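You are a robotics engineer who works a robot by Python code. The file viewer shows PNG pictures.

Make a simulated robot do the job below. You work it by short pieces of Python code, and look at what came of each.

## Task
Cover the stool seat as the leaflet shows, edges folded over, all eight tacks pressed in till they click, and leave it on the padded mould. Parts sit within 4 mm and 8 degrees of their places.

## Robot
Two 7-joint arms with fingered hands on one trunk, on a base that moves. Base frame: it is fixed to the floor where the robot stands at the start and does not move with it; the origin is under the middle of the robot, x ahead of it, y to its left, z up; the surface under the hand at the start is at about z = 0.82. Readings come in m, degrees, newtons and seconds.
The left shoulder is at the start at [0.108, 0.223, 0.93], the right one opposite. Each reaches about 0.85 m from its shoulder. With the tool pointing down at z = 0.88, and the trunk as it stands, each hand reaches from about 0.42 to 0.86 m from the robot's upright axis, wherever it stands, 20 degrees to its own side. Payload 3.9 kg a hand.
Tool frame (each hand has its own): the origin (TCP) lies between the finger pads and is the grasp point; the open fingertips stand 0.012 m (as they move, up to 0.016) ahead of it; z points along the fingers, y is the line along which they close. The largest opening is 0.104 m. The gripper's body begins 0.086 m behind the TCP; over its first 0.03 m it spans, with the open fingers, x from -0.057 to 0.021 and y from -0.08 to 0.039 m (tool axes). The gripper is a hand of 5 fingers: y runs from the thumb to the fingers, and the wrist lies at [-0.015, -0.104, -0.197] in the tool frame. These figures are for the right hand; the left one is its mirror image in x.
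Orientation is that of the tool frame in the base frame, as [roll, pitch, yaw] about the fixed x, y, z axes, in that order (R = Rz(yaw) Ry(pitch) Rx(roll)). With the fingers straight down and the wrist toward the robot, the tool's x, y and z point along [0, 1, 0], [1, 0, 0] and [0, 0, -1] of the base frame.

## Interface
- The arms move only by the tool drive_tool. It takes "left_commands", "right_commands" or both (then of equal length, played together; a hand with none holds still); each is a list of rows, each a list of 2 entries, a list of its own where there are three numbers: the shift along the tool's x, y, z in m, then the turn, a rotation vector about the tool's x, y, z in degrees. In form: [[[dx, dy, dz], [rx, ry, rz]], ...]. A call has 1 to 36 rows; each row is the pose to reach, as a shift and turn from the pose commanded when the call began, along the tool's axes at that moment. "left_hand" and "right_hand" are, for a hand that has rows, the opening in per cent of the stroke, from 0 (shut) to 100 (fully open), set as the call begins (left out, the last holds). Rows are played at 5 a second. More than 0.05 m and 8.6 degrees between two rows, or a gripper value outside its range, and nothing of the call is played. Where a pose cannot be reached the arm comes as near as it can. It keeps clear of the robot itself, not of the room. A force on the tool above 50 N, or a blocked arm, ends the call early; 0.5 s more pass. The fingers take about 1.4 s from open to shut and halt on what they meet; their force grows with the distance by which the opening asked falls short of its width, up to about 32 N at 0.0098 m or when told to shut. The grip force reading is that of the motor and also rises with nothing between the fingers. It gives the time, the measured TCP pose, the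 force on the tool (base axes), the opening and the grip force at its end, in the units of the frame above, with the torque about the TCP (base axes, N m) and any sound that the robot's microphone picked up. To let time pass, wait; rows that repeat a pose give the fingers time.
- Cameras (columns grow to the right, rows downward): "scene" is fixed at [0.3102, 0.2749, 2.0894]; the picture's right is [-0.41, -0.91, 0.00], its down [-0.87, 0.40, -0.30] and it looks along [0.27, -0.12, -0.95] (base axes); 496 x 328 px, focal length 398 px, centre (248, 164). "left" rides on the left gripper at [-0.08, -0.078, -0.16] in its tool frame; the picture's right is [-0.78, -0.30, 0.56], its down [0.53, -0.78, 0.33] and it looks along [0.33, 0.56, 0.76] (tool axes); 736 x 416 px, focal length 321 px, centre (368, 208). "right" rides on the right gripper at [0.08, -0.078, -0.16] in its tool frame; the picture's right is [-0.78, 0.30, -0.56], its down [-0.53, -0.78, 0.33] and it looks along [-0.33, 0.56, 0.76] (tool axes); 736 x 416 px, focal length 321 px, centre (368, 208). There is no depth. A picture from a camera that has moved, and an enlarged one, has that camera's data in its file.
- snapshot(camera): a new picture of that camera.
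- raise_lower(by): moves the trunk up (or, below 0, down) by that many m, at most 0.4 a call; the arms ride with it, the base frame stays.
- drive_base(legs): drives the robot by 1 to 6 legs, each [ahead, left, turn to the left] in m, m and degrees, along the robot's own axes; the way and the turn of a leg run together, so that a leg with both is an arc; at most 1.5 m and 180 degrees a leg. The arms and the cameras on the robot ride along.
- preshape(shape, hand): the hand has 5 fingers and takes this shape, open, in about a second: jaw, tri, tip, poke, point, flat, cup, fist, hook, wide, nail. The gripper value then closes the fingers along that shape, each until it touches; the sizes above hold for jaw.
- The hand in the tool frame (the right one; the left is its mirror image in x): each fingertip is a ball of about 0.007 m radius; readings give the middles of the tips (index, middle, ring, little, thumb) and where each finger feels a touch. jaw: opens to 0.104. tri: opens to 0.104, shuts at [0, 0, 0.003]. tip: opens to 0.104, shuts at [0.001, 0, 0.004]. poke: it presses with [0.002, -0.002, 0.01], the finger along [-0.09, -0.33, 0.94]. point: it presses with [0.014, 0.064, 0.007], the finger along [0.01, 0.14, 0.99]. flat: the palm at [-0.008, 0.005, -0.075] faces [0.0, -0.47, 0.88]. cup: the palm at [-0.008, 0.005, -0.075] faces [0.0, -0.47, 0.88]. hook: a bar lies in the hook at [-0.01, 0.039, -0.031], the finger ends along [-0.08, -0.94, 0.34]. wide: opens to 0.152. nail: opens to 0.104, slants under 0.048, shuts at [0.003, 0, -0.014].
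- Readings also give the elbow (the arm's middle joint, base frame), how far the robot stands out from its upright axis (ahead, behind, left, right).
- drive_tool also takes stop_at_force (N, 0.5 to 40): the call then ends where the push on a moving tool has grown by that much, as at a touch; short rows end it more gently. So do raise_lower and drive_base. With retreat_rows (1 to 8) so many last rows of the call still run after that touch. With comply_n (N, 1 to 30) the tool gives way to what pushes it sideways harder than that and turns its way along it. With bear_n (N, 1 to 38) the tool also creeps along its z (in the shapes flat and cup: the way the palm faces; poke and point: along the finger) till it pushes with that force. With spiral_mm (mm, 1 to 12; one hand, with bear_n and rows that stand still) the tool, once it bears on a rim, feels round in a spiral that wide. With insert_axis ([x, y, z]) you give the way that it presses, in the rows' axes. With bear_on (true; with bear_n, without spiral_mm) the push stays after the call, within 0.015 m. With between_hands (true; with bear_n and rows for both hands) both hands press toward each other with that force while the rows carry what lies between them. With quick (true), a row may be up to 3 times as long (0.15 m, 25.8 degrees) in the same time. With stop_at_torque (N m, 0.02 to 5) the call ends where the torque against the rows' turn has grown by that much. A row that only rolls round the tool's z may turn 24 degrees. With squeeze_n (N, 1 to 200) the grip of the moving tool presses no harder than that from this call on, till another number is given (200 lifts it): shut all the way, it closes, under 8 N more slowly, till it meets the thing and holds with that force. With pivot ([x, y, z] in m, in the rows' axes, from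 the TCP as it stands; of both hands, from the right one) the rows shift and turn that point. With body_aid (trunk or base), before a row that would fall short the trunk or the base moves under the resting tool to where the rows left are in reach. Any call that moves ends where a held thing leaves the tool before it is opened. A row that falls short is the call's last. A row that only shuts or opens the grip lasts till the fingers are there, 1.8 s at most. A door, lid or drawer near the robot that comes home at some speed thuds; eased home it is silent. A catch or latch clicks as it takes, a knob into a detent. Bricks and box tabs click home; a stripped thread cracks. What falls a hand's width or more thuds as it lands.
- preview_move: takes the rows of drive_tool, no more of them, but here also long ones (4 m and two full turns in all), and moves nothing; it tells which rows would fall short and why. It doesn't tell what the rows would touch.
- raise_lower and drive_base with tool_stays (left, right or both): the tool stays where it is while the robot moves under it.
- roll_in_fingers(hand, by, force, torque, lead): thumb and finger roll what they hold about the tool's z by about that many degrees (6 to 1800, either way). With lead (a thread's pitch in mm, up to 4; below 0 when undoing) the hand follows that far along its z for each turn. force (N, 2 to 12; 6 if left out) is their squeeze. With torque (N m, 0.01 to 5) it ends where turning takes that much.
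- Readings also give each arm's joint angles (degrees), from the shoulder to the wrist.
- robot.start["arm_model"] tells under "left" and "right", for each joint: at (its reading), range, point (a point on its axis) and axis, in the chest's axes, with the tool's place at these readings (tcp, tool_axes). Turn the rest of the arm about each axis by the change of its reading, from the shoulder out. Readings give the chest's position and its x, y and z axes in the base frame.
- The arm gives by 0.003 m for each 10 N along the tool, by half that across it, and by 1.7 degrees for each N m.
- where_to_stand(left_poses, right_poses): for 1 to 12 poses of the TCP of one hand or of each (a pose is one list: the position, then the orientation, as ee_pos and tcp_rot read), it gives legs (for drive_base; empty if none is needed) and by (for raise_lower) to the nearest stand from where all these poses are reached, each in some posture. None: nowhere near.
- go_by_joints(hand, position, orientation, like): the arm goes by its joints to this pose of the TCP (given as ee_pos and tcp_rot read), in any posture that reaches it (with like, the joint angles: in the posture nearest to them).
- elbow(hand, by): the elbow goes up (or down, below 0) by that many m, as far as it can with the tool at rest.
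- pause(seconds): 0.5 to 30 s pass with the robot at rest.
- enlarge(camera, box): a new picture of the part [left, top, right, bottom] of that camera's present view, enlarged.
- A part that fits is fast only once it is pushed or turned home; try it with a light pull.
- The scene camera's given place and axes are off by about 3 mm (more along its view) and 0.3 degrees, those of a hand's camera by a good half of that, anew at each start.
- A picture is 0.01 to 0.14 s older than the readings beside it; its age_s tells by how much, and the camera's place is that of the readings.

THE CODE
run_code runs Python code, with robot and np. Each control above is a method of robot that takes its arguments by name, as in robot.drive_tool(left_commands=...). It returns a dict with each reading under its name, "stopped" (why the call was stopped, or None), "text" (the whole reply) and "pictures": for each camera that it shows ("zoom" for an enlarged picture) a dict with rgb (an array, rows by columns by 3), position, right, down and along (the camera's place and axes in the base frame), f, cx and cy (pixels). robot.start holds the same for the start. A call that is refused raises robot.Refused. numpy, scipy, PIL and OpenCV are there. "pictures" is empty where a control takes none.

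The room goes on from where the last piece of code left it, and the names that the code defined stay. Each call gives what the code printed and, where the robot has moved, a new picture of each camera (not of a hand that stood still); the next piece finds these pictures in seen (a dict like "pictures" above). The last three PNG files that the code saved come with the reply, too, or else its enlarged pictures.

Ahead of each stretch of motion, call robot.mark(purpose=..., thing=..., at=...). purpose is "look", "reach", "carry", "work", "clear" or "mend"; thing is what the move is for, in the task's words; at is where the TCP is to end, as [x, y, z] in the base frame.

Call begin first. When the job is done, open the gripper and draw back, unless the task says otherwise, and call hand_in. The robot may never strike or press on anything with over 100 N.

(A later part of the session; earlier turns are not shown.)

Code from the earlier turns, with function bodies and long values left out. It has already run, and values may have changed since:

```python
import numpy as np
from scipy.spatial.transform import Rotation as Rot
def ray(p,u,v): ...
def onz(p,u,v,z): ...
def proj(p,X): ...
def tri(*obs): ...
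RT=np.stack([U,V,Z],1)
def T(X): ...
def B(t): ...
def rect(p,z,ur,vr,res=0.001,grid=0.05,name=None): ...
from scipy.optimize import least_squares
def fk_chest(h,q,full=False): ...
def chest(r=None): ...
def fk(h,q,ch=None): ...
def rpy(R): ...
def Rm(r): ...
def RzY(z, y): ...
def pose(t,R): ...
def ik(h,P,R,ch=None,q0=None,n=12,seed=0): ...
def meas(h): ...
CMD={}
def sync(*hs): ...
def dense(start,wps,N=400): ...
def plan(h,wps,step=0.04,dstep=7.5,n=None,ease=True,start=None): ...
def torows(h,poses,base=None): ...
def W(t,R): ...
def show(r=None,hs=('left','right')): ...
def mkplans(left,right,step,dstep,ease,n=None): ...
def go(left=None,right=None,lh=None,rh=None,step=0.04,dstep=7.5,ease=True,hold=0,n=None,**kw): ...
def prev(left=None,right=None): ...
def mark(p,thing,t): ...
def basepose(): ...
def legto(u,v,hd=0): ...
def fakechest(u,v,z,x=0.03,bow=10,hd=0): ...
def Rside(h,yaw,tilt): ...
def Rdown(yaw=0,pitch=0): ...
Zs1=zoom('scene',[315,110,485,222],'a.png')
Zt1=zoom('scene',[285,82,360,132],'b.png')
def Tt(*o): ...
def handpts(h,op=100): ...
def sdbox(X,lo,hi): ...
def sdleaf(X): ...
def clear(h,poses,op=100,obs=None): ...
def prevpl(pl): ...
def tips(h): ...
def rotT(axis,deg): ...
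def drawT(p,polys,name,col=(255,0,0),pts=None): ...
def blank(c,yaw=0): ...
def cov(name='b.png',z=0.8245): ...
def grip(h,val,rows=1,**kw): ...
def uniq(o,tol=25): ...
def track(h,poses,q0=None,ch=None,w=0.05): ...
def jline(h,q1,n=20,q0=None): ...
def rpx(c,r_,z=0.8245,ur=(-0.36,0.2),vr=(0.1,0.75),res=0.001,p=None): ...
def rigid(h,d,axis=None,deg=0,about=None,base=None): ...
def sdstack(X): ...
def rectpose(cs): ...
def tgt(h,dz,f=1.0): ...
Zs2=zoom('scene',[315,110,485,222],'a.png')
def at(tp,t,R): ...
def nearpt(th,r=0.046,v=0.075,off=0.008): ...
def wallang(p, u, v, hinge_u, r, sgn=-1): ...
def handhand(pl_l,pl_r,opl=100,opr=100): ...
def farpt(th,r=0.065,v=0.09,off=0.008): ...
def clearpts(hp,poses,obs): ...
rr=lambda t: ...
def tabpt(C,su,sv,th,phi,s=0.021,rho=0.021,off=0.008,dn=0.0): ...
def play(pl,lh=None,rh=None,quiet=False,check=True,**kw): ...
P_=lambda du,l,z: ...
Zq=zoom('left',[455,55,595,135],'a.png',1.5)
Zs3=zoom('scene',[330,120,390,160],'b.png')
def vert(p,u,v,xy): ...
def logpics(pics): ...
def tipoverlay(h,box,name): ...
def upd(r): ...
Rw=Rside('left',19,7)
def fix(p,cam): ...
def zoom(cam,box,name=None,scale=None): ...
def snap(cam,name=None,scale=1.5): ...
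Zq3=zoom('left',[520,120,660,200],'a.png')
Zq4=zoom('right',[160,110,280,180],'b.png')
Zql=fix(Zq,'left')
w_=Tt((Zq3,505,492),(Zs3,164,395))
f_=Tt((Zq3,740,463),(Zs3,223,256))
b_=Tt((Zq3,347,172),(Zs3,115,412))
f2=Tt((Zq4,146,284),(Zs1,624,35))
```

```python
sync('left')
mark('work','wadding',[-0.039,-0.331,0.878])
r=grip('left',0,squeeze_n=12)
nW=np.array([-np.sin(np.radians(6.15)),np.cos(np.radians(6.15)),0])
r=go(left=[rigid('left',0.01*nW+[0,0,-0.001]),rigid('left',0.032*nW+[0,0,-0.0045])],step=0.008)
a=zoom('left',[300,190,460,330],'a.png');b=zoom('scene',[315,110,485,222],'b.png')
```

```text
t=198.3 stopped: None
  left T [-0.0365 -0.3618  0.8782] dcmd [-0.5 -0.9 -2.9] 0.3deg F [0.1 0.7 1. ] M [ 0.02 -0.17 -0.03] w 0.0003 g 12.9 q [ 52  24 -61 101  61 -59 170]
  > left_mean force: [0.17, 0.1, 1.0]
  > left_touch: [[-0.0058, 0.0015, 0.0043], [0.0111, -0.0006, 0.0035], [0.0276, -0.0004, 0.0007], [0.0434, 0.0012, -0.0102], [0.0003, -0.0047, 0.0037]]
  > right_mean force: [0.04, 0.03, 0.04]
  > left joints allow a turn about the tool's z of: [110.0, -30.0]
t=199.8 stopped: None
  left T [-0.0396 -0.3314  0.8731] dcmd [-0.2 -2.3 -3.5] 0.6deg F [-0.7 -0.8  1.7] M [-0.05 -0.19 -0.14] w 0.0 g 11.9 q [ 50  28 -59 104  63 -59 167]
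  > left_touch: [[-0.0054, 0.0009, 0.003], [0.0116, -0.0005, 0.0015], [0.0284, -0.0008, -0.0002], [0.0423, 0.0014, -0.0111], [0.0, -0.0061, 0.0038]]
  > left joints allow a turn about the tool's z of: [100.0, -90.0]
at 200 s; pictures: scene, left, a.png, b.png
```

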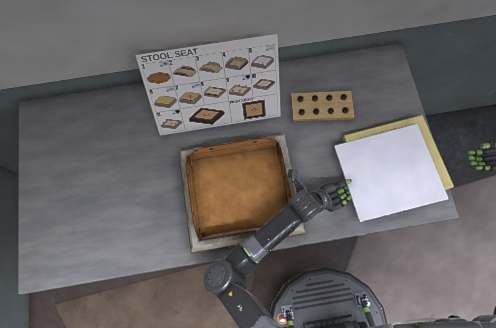

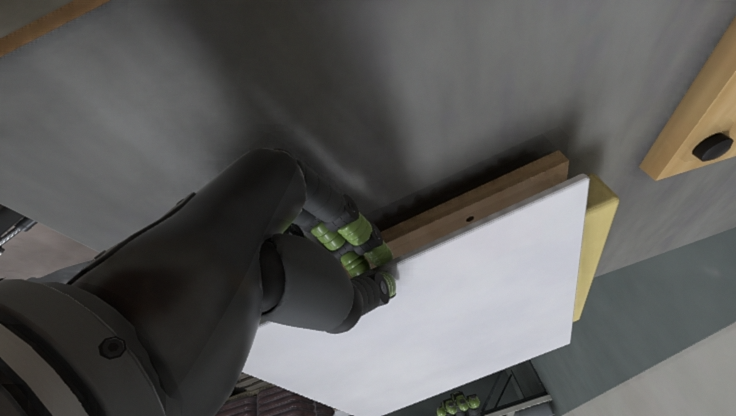

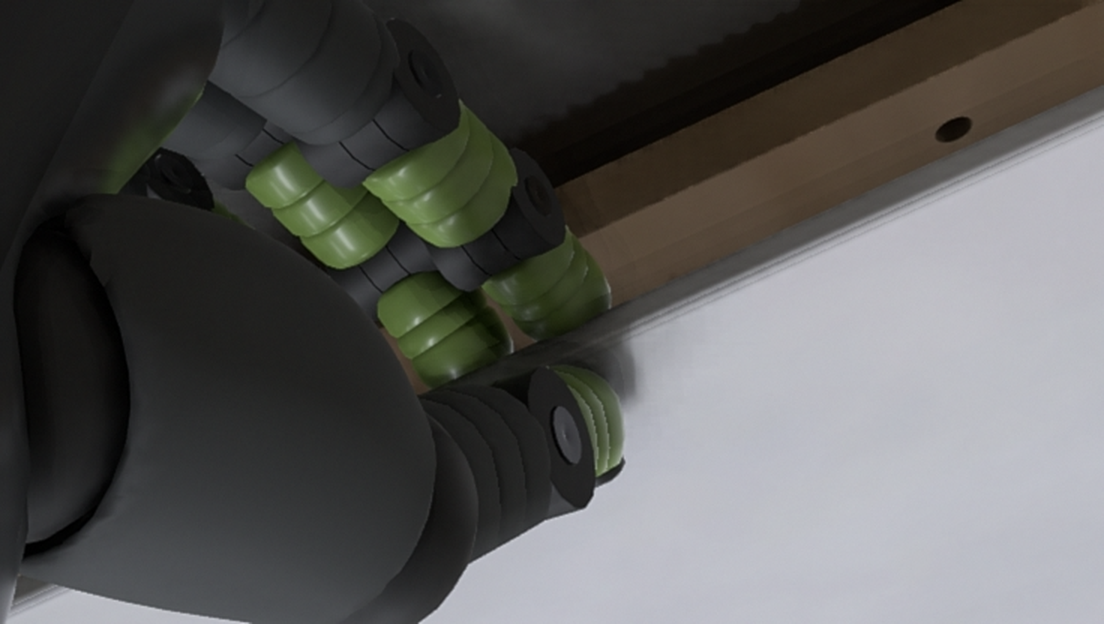

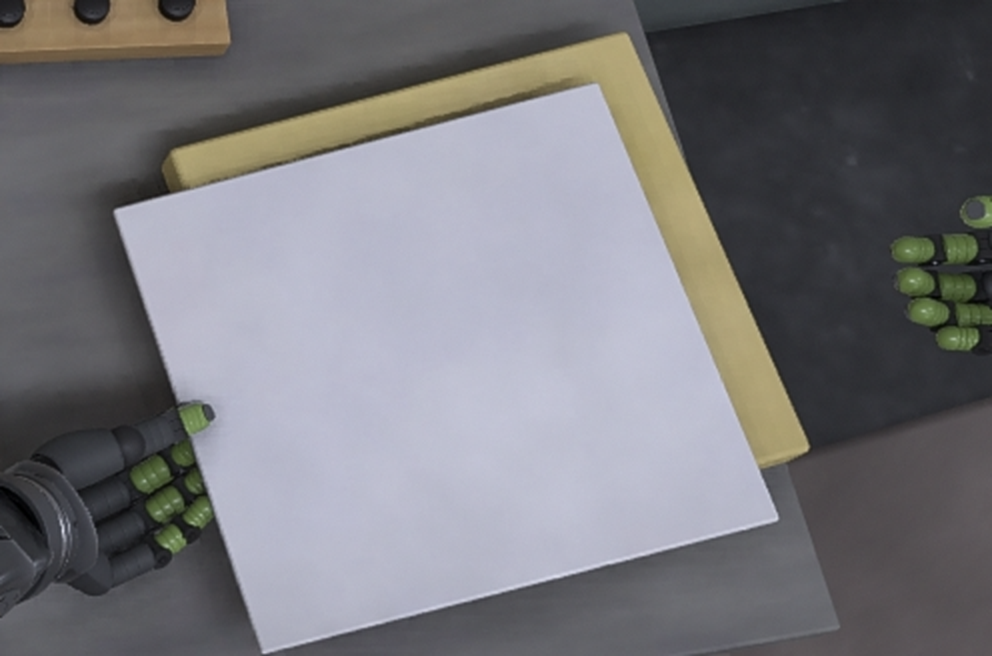

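```python
sync('left')
mark('reach','wadding',[-0.0375,-0.347,0.878])
r=play({'left':[rigid('left',[0,0,0.004])]*2},lh=15,quiet=True)
sync('left')
r=go(left=[W([-0.038,-0.3475,0.877],Rw)],step=0.005,ease=False)
r=grip('left',0,squeeze_n=30)
a=zoom('left',[300,190,460,330],'a.png');b=zoom('scene',[315,110,485,222],'b.png')
```

```text
t=202.2 stopped: None
  left T [-0.0358 -0.3485  0.8782] dcmd [ 2.2 -1.   1.2] 0.3deg F [ 1.  -0.2  0.4] M [ 0.01 -0.04  0.  ] w 0.0149 g 0.1 q [ 51  26 -59 102  62 -59 169]
  > left joints allow a turn about the tool's z of: [110.0, -90.0]
t=203.3 stopped: None
  left T [-0.0365 -0.348   0.879 ] dcmd [ 1.5 -0.5  2. ] 0.5deg F [-0.1 -0.8  1.8] M [-0.01 -0.25 -0.01] w 0.0 g 29.9 q [ 51  26 -59 102  61 -59 169]
  > left_mean force: [0.15, -0.16, 0.1]
  > left_touch: [[-0.0036, 0.0001, 0.004], [0.0095, -0.0002, 0.0021], [0.0269, -0.001, 0.0011], [0.0429, 0.0003, -0.011], [0.0009, -0.0067, 0.0035]]
  > right_mean force: [0.27, 0.08, -0.09]
  > left joints allow a turn about the tool's z of: [110.0, -90.0]
at 203 s; pictures: scene, left, a.png, b.png
```

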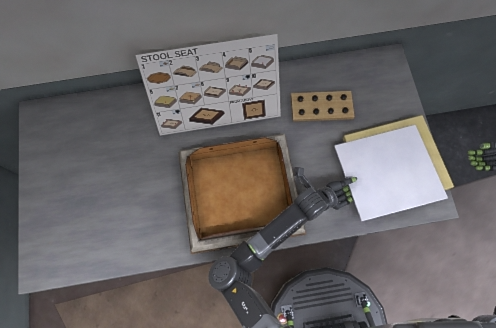

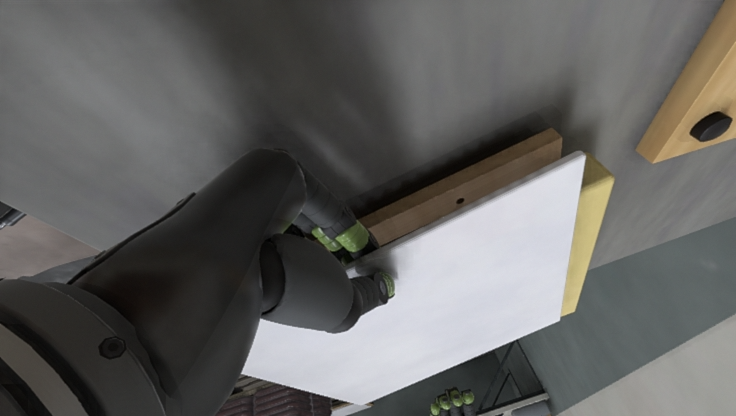

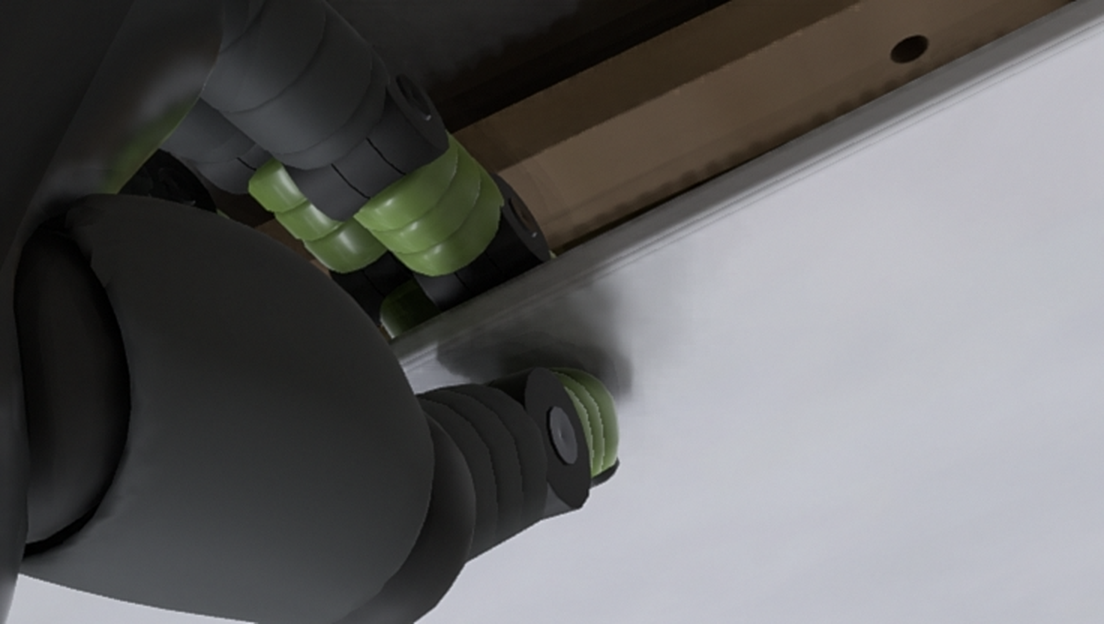

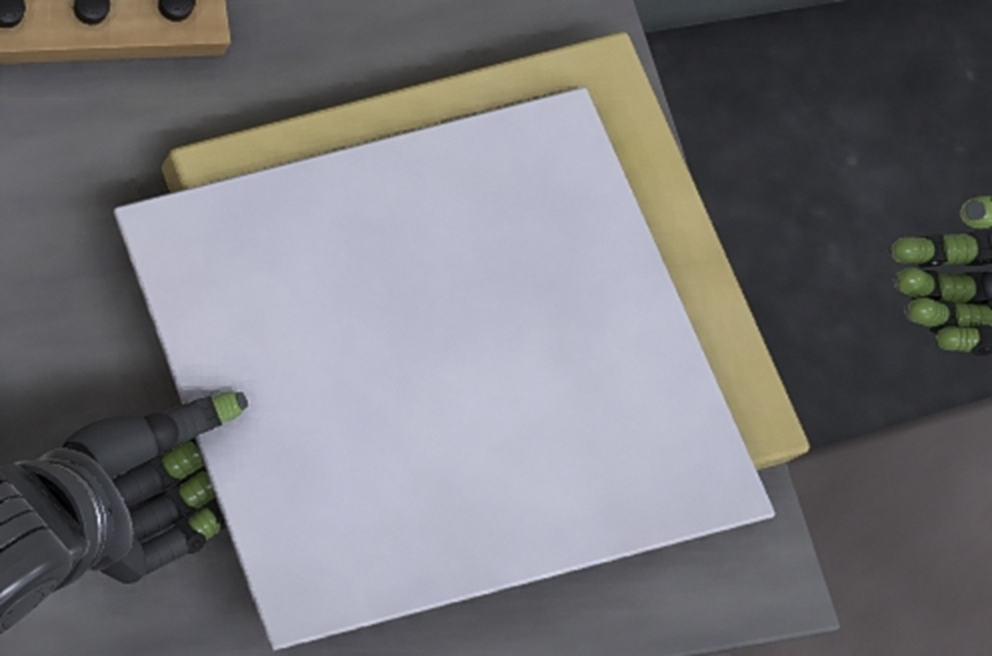

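```python
mark('carry','wadding',[-0.03,-0.28,1.0])
sync('left')
r=go(left=[rigid('left',[0,0.003,0.04],[0,1,0],-3),rigid('left',[0.005,0.06,0.125],[0,1,0],-7)],step=0.02,dstep=3)
Za=zoom('scene',[270,95,470,227],'b.png')
```

```text
t=205.5 stopped: None
  left T [-0.0318 -0.2855  1.0035] dcmd [-0.2  2.6 -0.5] 0.5deg F [ 0.5 -0.2 -0.1] M [ 0.03 -0.02  0.01] w 0.0 g 29.7 q [ 61  35 -52 113  71 -67 170]
  > left_touch: [[-0.0065, 0.0022, 0.0051], [0.011, 0.0002, 0.0028], [0.0276, -0.0036, 0.0002], [0.0413, -0.0035, -0.0135], [-0.0006, -0.0049, 0.0035]]
  > left joints allow a turn about the tool's z of: [120.0, -30.0]
at 206 s; pictures: scene, left, b.png
```

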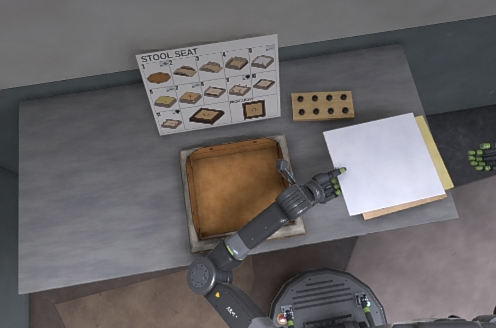

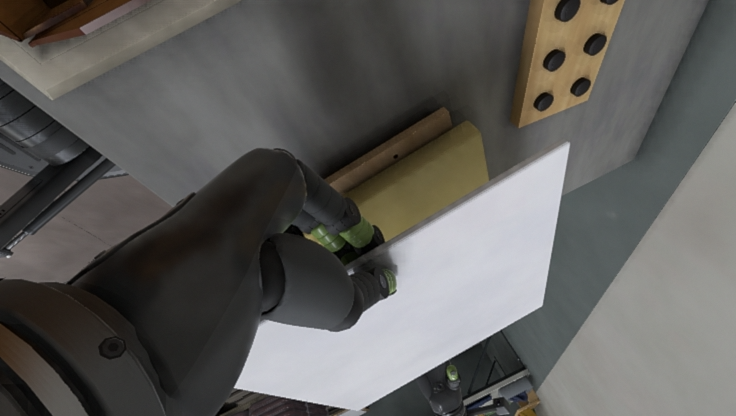

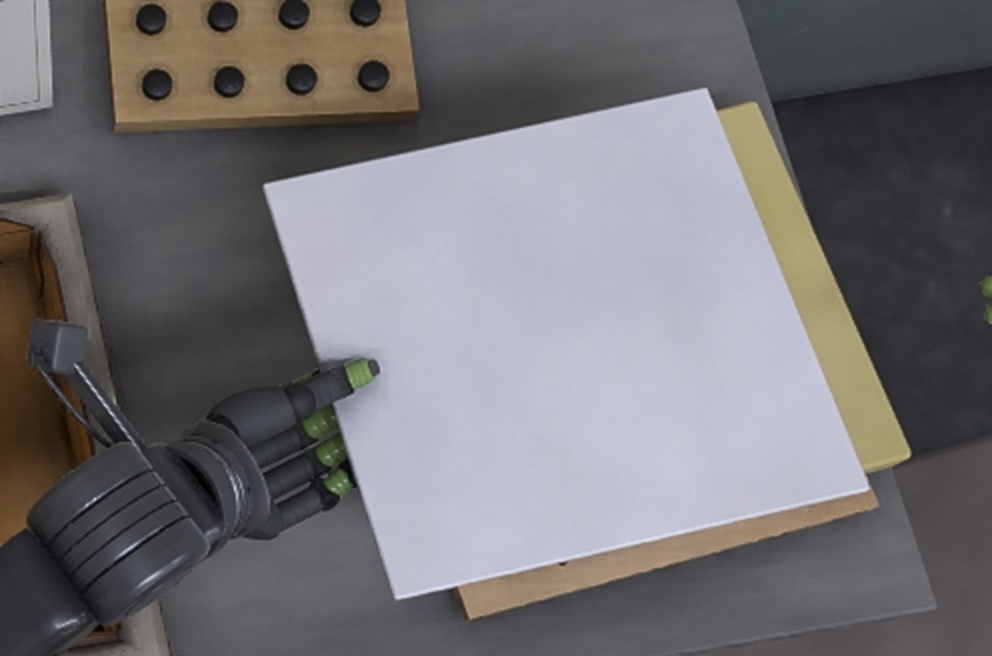

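```python
def fitrect(obs,hu,hv,c0,free=False):
    # obs: list of (pic,u,v,(su,sv[,dz])) ; returns centre(T), R(T)
    def pts(x):
        R=Rot.from_rotvec(x[3:6]).as_matrix();a,b=(x[6],x[7]) if free else (hu,hv)
        return [x[:3]+R@np.array([s[0]*a,s[1]*b,s[2] if len(s)>2 else 0]) for _,_,_,s in obs]
    def f(x):
        e=[]
        for (p,u,v,s),X in zip(obs,pts(x)):
            Xb=B(X);d=np.linalg.norm(Xb-p['position']);e+=list((proj(p,Xb)-[u,v])*d/p['f']*1000)
        return np.array(e)
    x0=np.r_[c0,0,0,0]
    if free:x0=np.r_[x0,hu,hv]
    s=least_squares(f,x0)
    R=Rot.from_rotvec(s.x[3:6]).as_matrix()
    print('centre',s.x[:3],'rpy',Rot.from_matrix(R).as_euler('xyz',degrees=True).round(2),'res',np.round(s.fun,1),s.x[6:])
    return s.x[:3],R
L=fix(seen['left'],'left')
cW,RW=fitrect([(Za,263,185,(1,1)),(Za,708,88,(1,-1)),(Za,869,489,(-1,-1)),(Za,395,599,(-1,1)),(L,569.5,143.5,(1,1)),(L,543,305,(1,-1)),(L,361,410,(-1,-1))],0.127,0.138,[0,-0.42,0.98])
```

```text
centre [-0.0232 -0.4111  1.008 ] rpy [-0.41  2.04  3.38] res [ 1.   0.7 -0.7  1.1  0.3 -0.6  0.5 -0.6  0.6 -1.1  0.4  0.7 -0.7 -0.2] []
at 206 s; pictures: none, as the robot has not moved
```

```python
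sync('left')
def grasprel(h,c,R):
    P,Rh_=meas(h);Rb=RT@R;return (Rb.T@(P-B(c)),Rb.T@Rh_)
def handfor(g,c,R):
    Rb=RT@R;return (B(c)+Rb@g[0],Rb@g[1])
def RTe(roll=0,pitch=0,yaw=0): return Rot.from_euler('xyz',[roll,pitch,yaw],degrees=True).as_matrix()
gW=grasprel('left',cW,RW);print(gW[0])
def byedge(edge,alpha,hv,t,side,yaw=0.4):
    # side=-1: right bottom edge is the low one ; edge=(u,v,z) of its middle ; returns top-face centre
    R=RTe(-side*alpha,0,yaw);return np.array(edge)-R@np.array([0,side*hv,-t]),R
w1=handfor(gW,[-0.012,-0.22,1.02],RTe(5,0,1.5))
w2=handfor(gW,*byedge([-0.0005,-0.118,0.955],17,0.138,0.005,-1))
w3=handfor(gW,*byedge([-0.0005,-0.120,0.932],22,0.138,0.005,-1))
print(T(w2[0]),T(w3[0]))
w4=handfor(gW,*byedge([-0.0005,-0.137,0.836],25,0.138,0.005,-1));print(T(w4[0]));clear('left',[w4],0)
prev(left=[w1,w2,w3,w4])
mark('carry','wadding',T(w4[0]))
r=go(left=[w1,w2,w3],step=0.03,dstep=5)
Za=zoom('scene',[160,110,330,260],'b.png')
```

```text
[-0.001   0.1259 -0.0036]
[-0.0032  0.134   1.0335] [-0.0032  0.1242  1.0322]
[-0.0031  0.1016  0.9488]
left 1 {'table': (0.0911, 0, [0.046, 0.034, -0.035]), 'mould': (0.0441, 0, [0.046, 0.034, -0.035]), 'leaflet': (0.2568, 0, [-0.01, 0.034, -0.035]), 'stack': (0.4374, 0, [-0.0, -0.007, 0.003]), 'box': (-0.0079, 0, [0.046, 0.034, -0.035])}
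every row is in reach
left fingertips at the last pose, as now bent (base frame): [[0.625, 0.267, 0.944], [0.608, 0.269, 0.942], [0.591, 0.272, 0.941], [0.576, 0.284, 0.945], [0.616, 0.262, 0.956]]
t=210.2 stopped: None
  left T [-0.0031  0.1215  1.0326] dcmd [ 0.1 -2.6  0.4] 0.3deg F [ 0.1 -0.3  0.5] M [ 0.03  0.01 -0.01] w 0.0 g 29.5 q [ 66  67 -36  81  95 -93 109]
  > left_touch: [[-0.0071, 0.0017, 0.005], [0.0097, 0.0, 0.0029], [0.0268, -0.0024, -0.0018], [0.0403, -0.004, -0.0141], [0.0009, -0.0046, 0.0025]]
  > left joints allow a turn about the tool's z of: [180.0, -50.0]
at 210 s; pictures: scene, left, b.png
```

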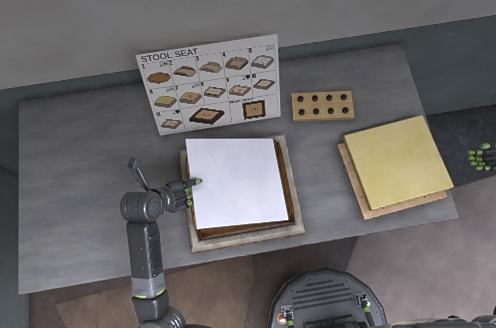

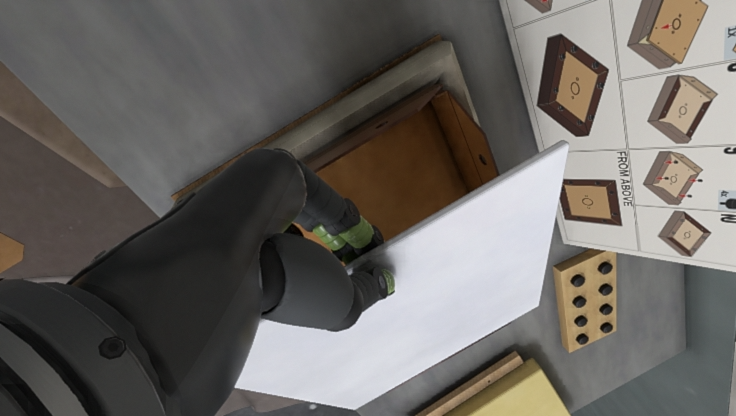

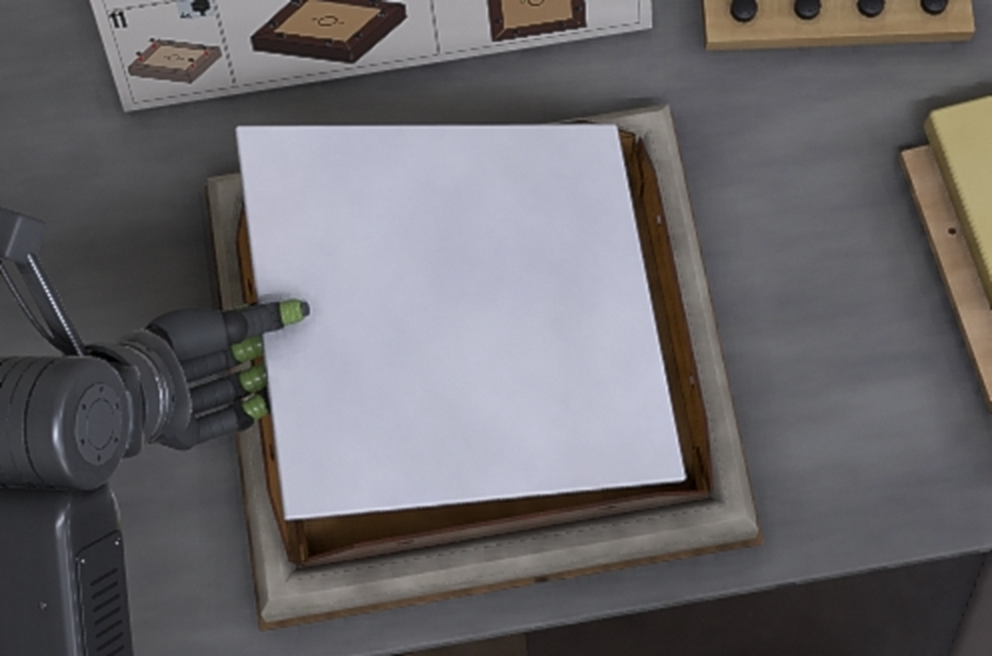

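```python
L=fix(seen['left'],'left')
cW,RW=fitrect([(Za,236,126,(1,1)),(Za,617,125,(1,-1)),(Za,687,481,(-1,-1)),(Za,285,519,(-1,1)),(L,568.5,142,(1,1)),(L,539,303,(1,-1)),(L,355,408,(-1,-1))],0.127,0.138,[0,0,0.98])
print([ (cW+RW@np.array([a*0.127,b*0.138,0])).round(4) for a,b in((1,1),(1,-1),(-1,-1),(-1,1))])
print('scene-only u of far/near edges',[T(onz(Za,u,v,z)) for u,v,z in((236,126,1.04),(617,125,0.937),(687,481,0.937),(285,519,1.04))])
```

```text
centre [-0.0008  0.0055  0.9866] rpy [22.64 -0.23 -0.13] res [-0.   0.5 -1.8  0.4 -2.7 -2.9  0.1 -1.8 -1.4  1.7 -1.9  2.9  1.3 -0.2] []
[array([0.1263, 0.1326, 1.0402]), array([ 0.1261, -0.1222,  0.934 ]), array([-0.1279, -0.1216,  0.933 ]), array([-0.1277,  0.1332,  1.0392])]
scene-only u of far/near edges [array([0.127 , 0.1325, 1.04  ]), array([ 0.1252, -0.1236,  0.937 ]), array([-0.1318, -0.1231,  0.937 ]), array([-0.1295,  0.1334,  1.04  ])]
at 210 s; pictures: none, as the robot has not moved
```

```python
sync('left');gW=grasprel('left',cW+[-0.0006,0,0],RW)
w3=handfor(gW,*byedge([-0.0005,-0.126,0.87],24,0.138,0.005,-1,0.3))
w4=handfor(gW,*byedge([-0.0005,-0.136,0.838],25.5,0.138,0.005,-1,0.3))
r=go(left=[w3,w4],step=0.012,dstep=3)
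Za=zoom('scene',[160,110,330,260],'b.png');a=zoom('left',[250,130,500,330],'a.png')
```

```text
t=212.7 stopped: None
  left T [-0.0051  0.0998  0.9543] dcmd [-1.6 -0.2  0.6] 0.6deg F [ 0.2 -0.3 -0.3] M [ 0.   -0.01  0.04] w 0.0 g 29.4 q [ 56  68 -38  88  91 -82 111]
  > left_touch: [[-0.0065, 0.0015, 0.0054], [0.0096, -0.0005, 0.0028], [0.0258, -0.0019, -0.0013], [0.041, -0.0028, -0.0135], [0.0009, -0.0051, 0.0027]]
  > left joints allow a turn about the tool's z of: [60.0, -70.0]
at 213 s; pictures: scene, left, b.png, a.png
```

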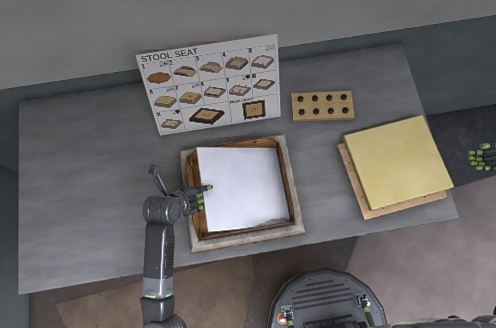

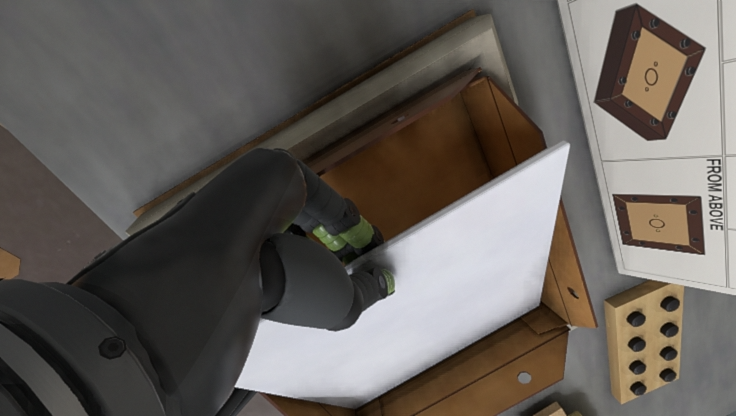

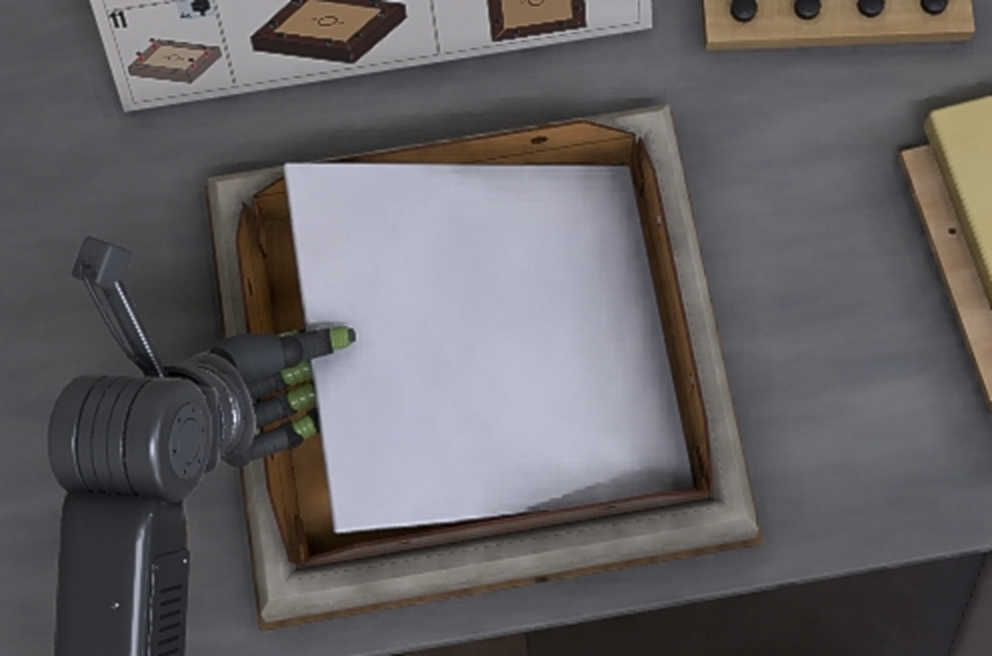

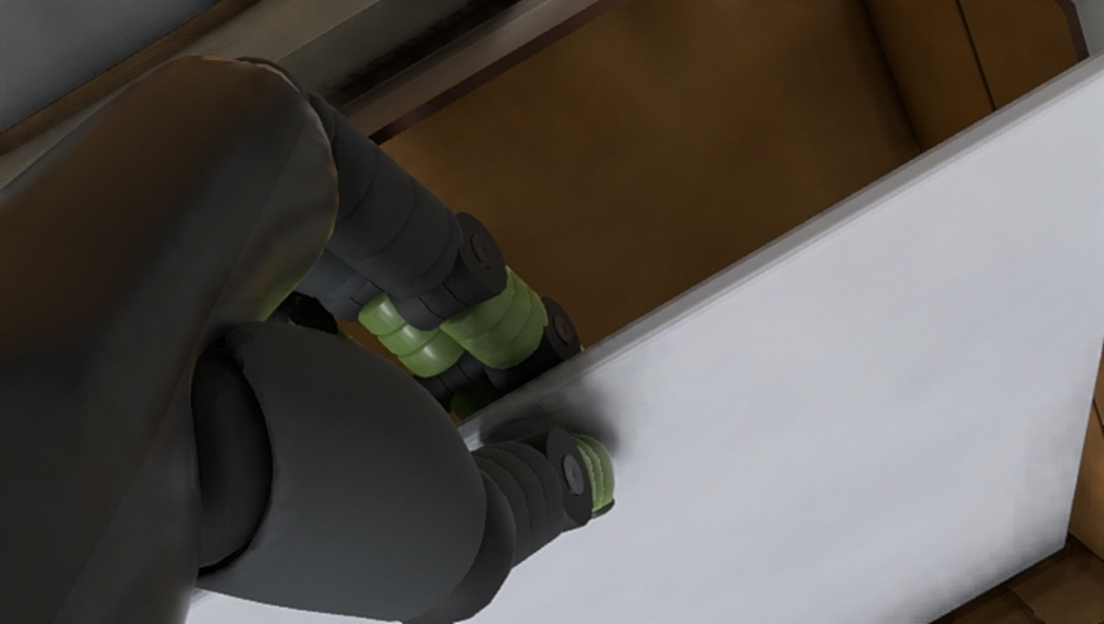

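```python
sync('left');P,R=CMD['left'];t0=T(P)
def rolled(h,t,deg,base=None):
    P,R=base or CMD[h];return (B(t),rotT([1,0,0],deg)@R)
w=[rolled('left',[t0[0]+0.001,0.104,0.944],10),rolled('left',[t0[0]+0.002,0.111,0.927],24),rolled('left',[t0[0]+0.002,0.1145,0.916],32)]
print(np.degrees(np.arcsin(-(w[-1][1][:,2])[2])))
r=go(left=w,step=0.008,dstep=4.5,lh=0,squeeze_n=4)
Za=zoom('scene',[160,110,330,260],'b.png');a=zoom('left',[250,130,500,330],'a.png')
```

```text
57.68326340682695
t=215.0 stopped: None
  left T [-0.0028  0.1138  0.9208] dcmd [ 0.3 -0.7  4.8] 1.6deg F [-1.4  2.1  6.2] M [-0.62 -0.2   0.01] w 0.0 g 3.8 q [ 62  64 -50  99  62 -91 120]
  > left_touch: [[-0.0086, 0.0137, -0.0054], [0.0131, 0.045, -0.0299], [0.0258, -0.0001, -0.0039], [0.0447, 0.0082, -0.022], [0.0011, -0.0124, 0.0087]]
  > left joints allow a turn about the tool's z of: [70.0, -80.0]
at 215 s; pictures: scene, left, b.png, a.png
```

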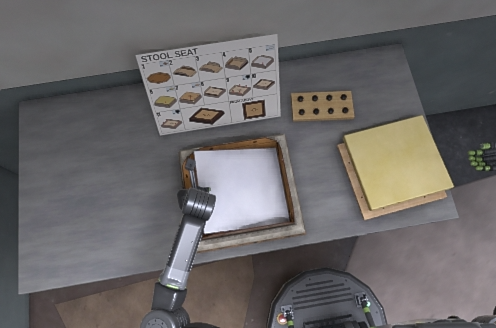

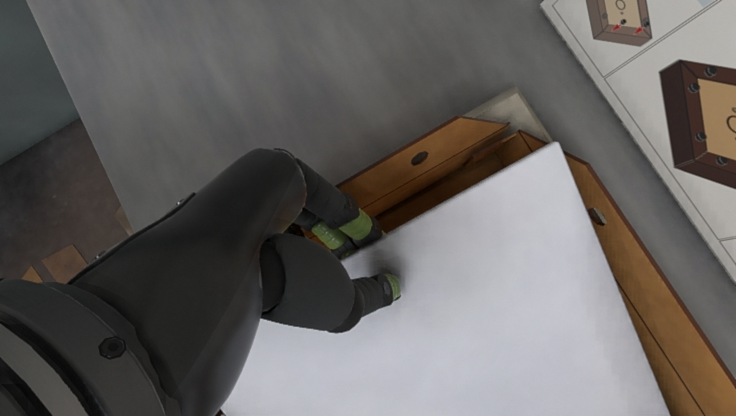

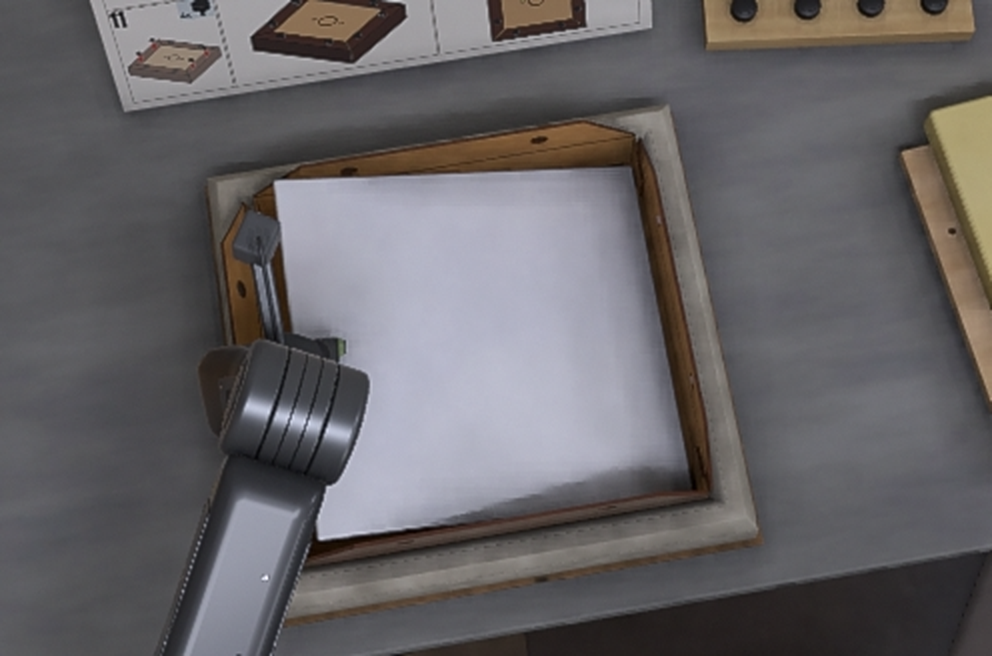

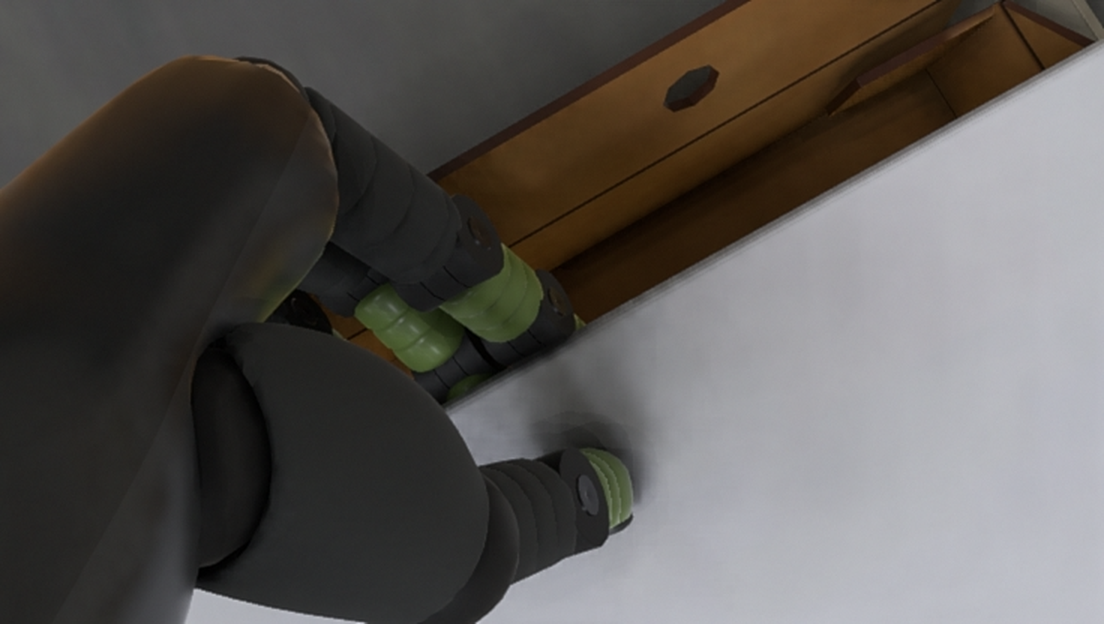

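```python
sync('left');P,R=CMD['left'];t0=T(P)
mark('clear','wadding',[0,0.13,0.93])
w=[rolled('left',[t0[0],0.112,0.917],5),rolled('left',[t0[0],0.113,0.912],11),rolled('left',[t0[0],0.116,0.908],17),rolled('left',[t0[0],0.121,0.906],21),rolled('left',[t0[0],0.125,0.906],23)]
r=play({'left':w},lh=18)
Za=zoom('scene',[160,110,330,260],'b.png');a=zoom('left',[250,130,500,330],'a.png')
```

```text
t=216.5 stopped: None
  left T [-0.0016  0.1229  0.9015] dcmd [ 1.2 -2.1 -4.5] 0.2deg F [ 0.5 -4.9  4. ] M [-0.42 -0.06  0.09] w 0.0291 g 4.6 q [  65   59  -59  103   39 -102  123]
  > left_touch: [[-0.0058, 0.0208, 0.0057], [0.01, 0.0176, 0.0009], [0.0258, 0.0161, -0.0043], -, [0.0021, -0.026, 0.0119]]
  > left joints allow a turn about the tool's z of: [90.0, -60.0]
at 217 s; pictures: scene, left, b.png, a.png
```

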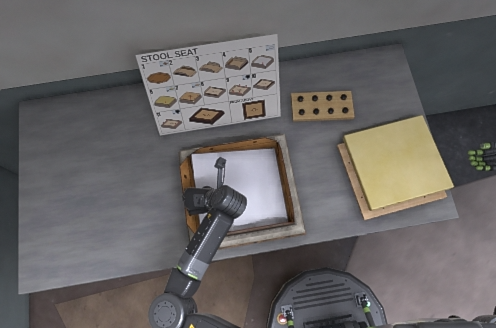

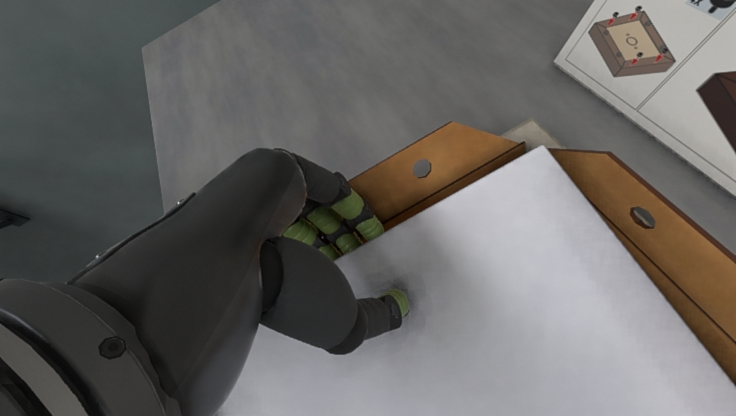

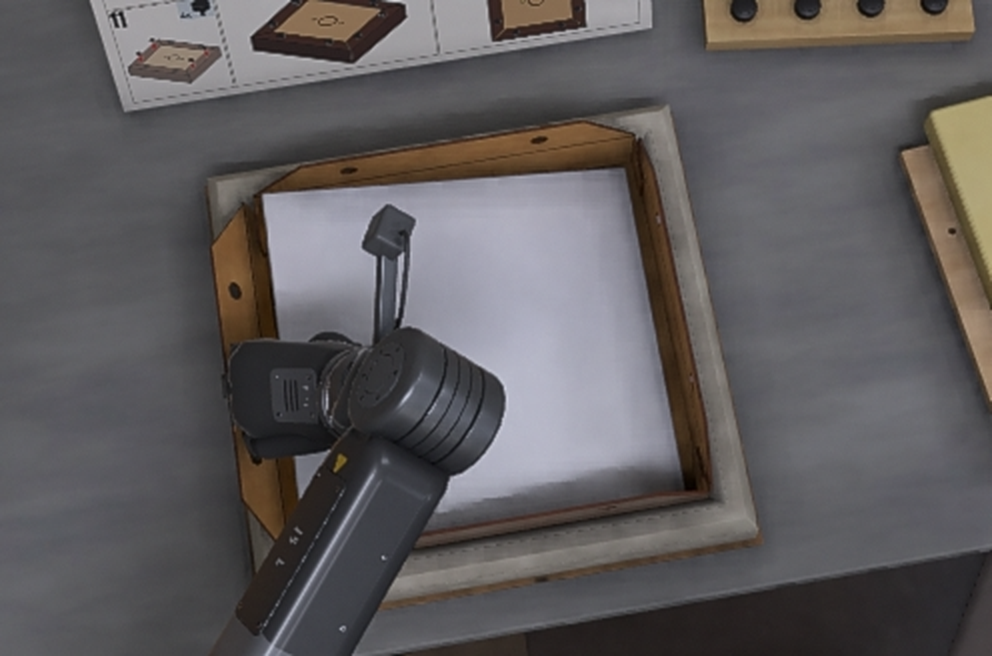

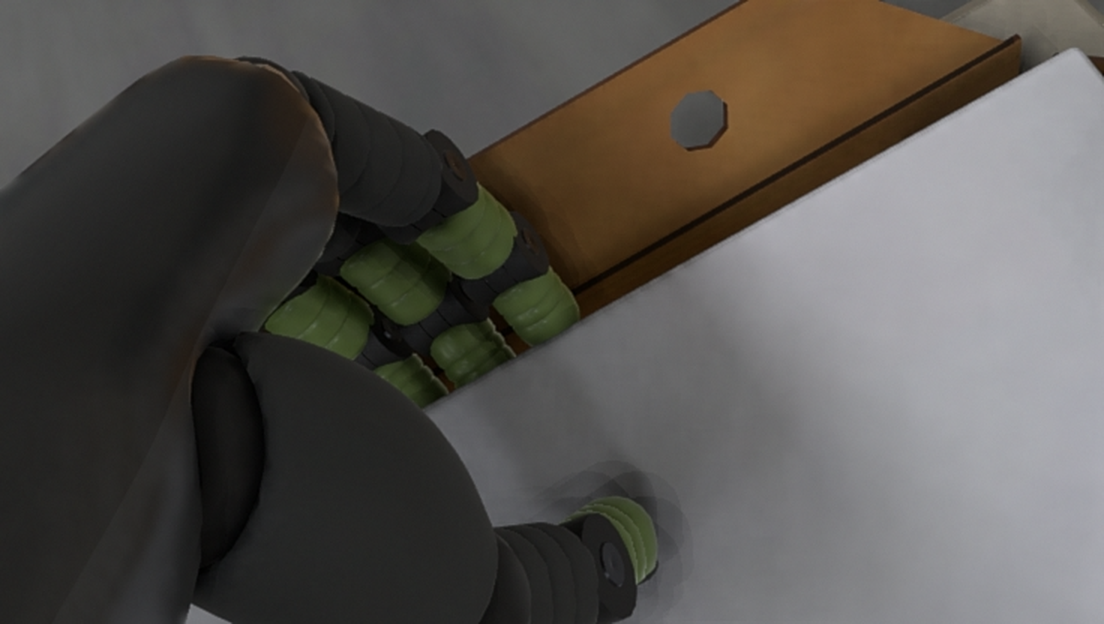

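```python
sync('left')
r=play({'left':[rigid('left',[0,-0.002,0.003]),rigid('left',[0,-0.002,0.006]),rigid('left',[0,-0.001,0.008])]},lh=50)
Za=zoom('scene',[160,110,330,260],'b.png');a=zoom('left',[250,130,500,330],'a.png')
```

```text
t=217.7 stopped: None
  left T [-0.0037  0.1223  0.9105] dcmd [-2.1  0.4  1. ] 1.1deg F [ 0.1 -3.5  1.5] M [0.01 0.02 0.04] w 0.0535 g 0.0 q [  66   58  -59  104   39 -104  122]
  > left_touch: [-, [0.0137, 0.0553, -0.0032], [0.0327, 0.0423, 0.0021], -, -]
  > left joints allow a turn about the tool's z of: [90.0, -60.0]
at 218 s; pictures: scene, left, b.png, a.png
```

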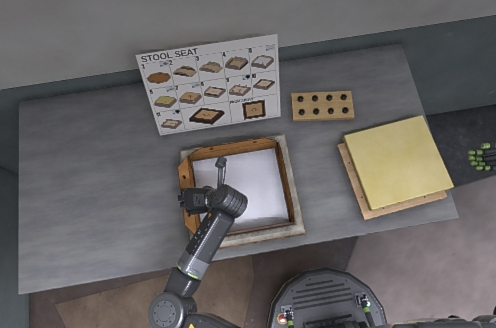

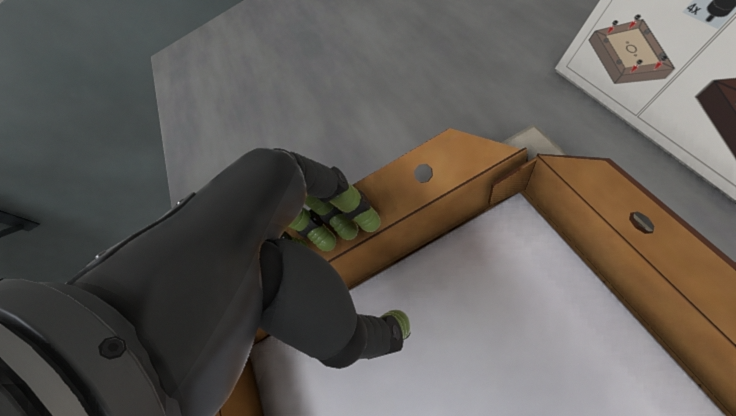

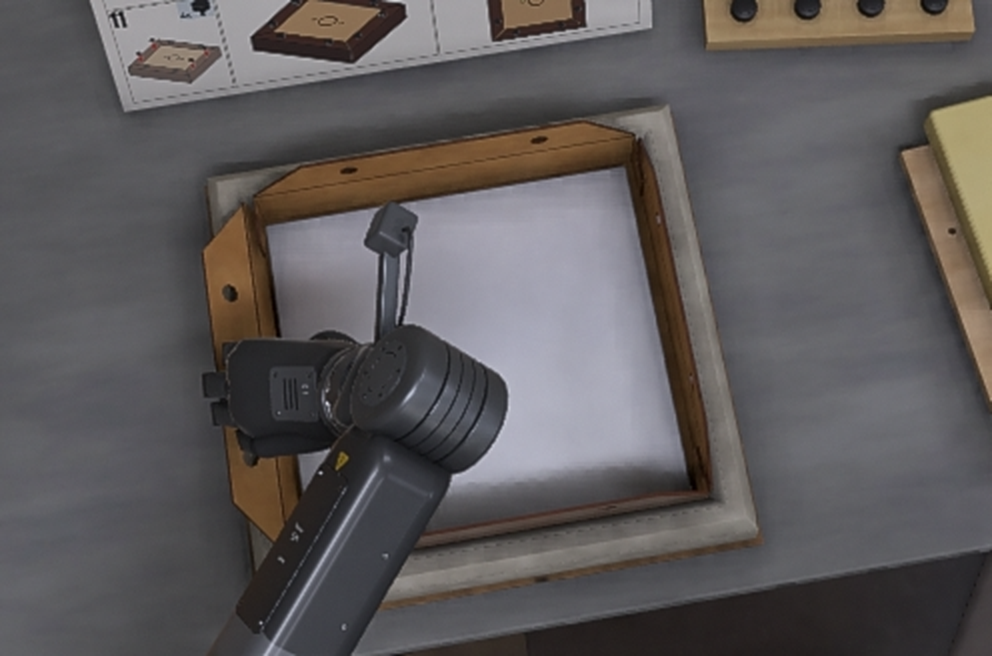

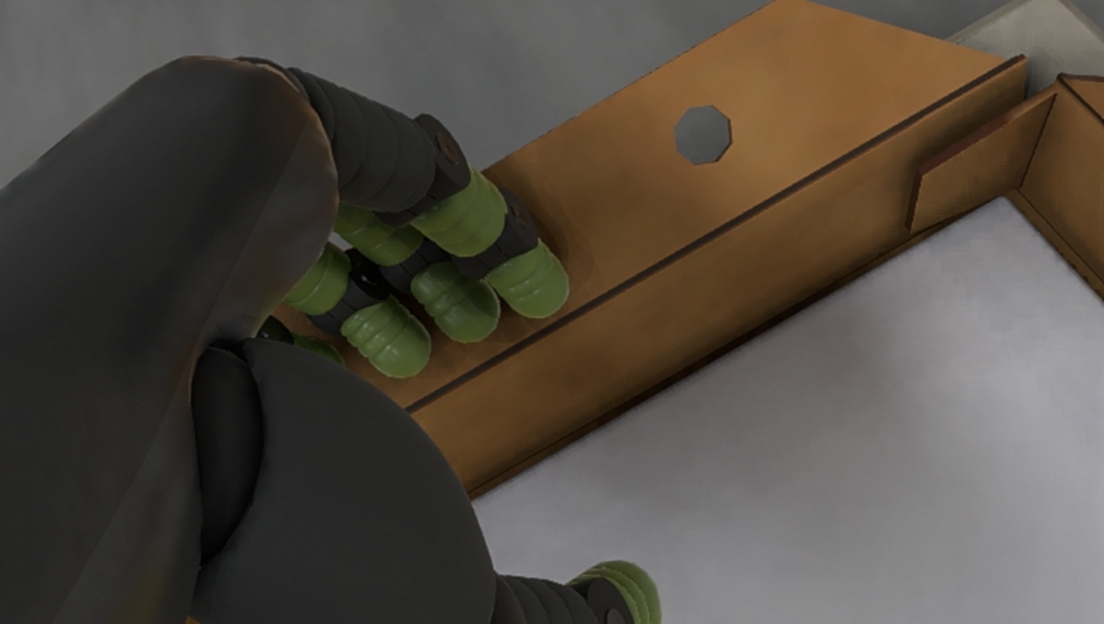

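```python
Z1=zoom('scene',[255,128,305,161],'a.png');Z2=zoom('scene',[178,140,228,173],'b.png');Z3=zoom('scene',[265,200,315,233],'c.png')
```

```text
at 218 s; pictures: a.png, b.png, c.png
```

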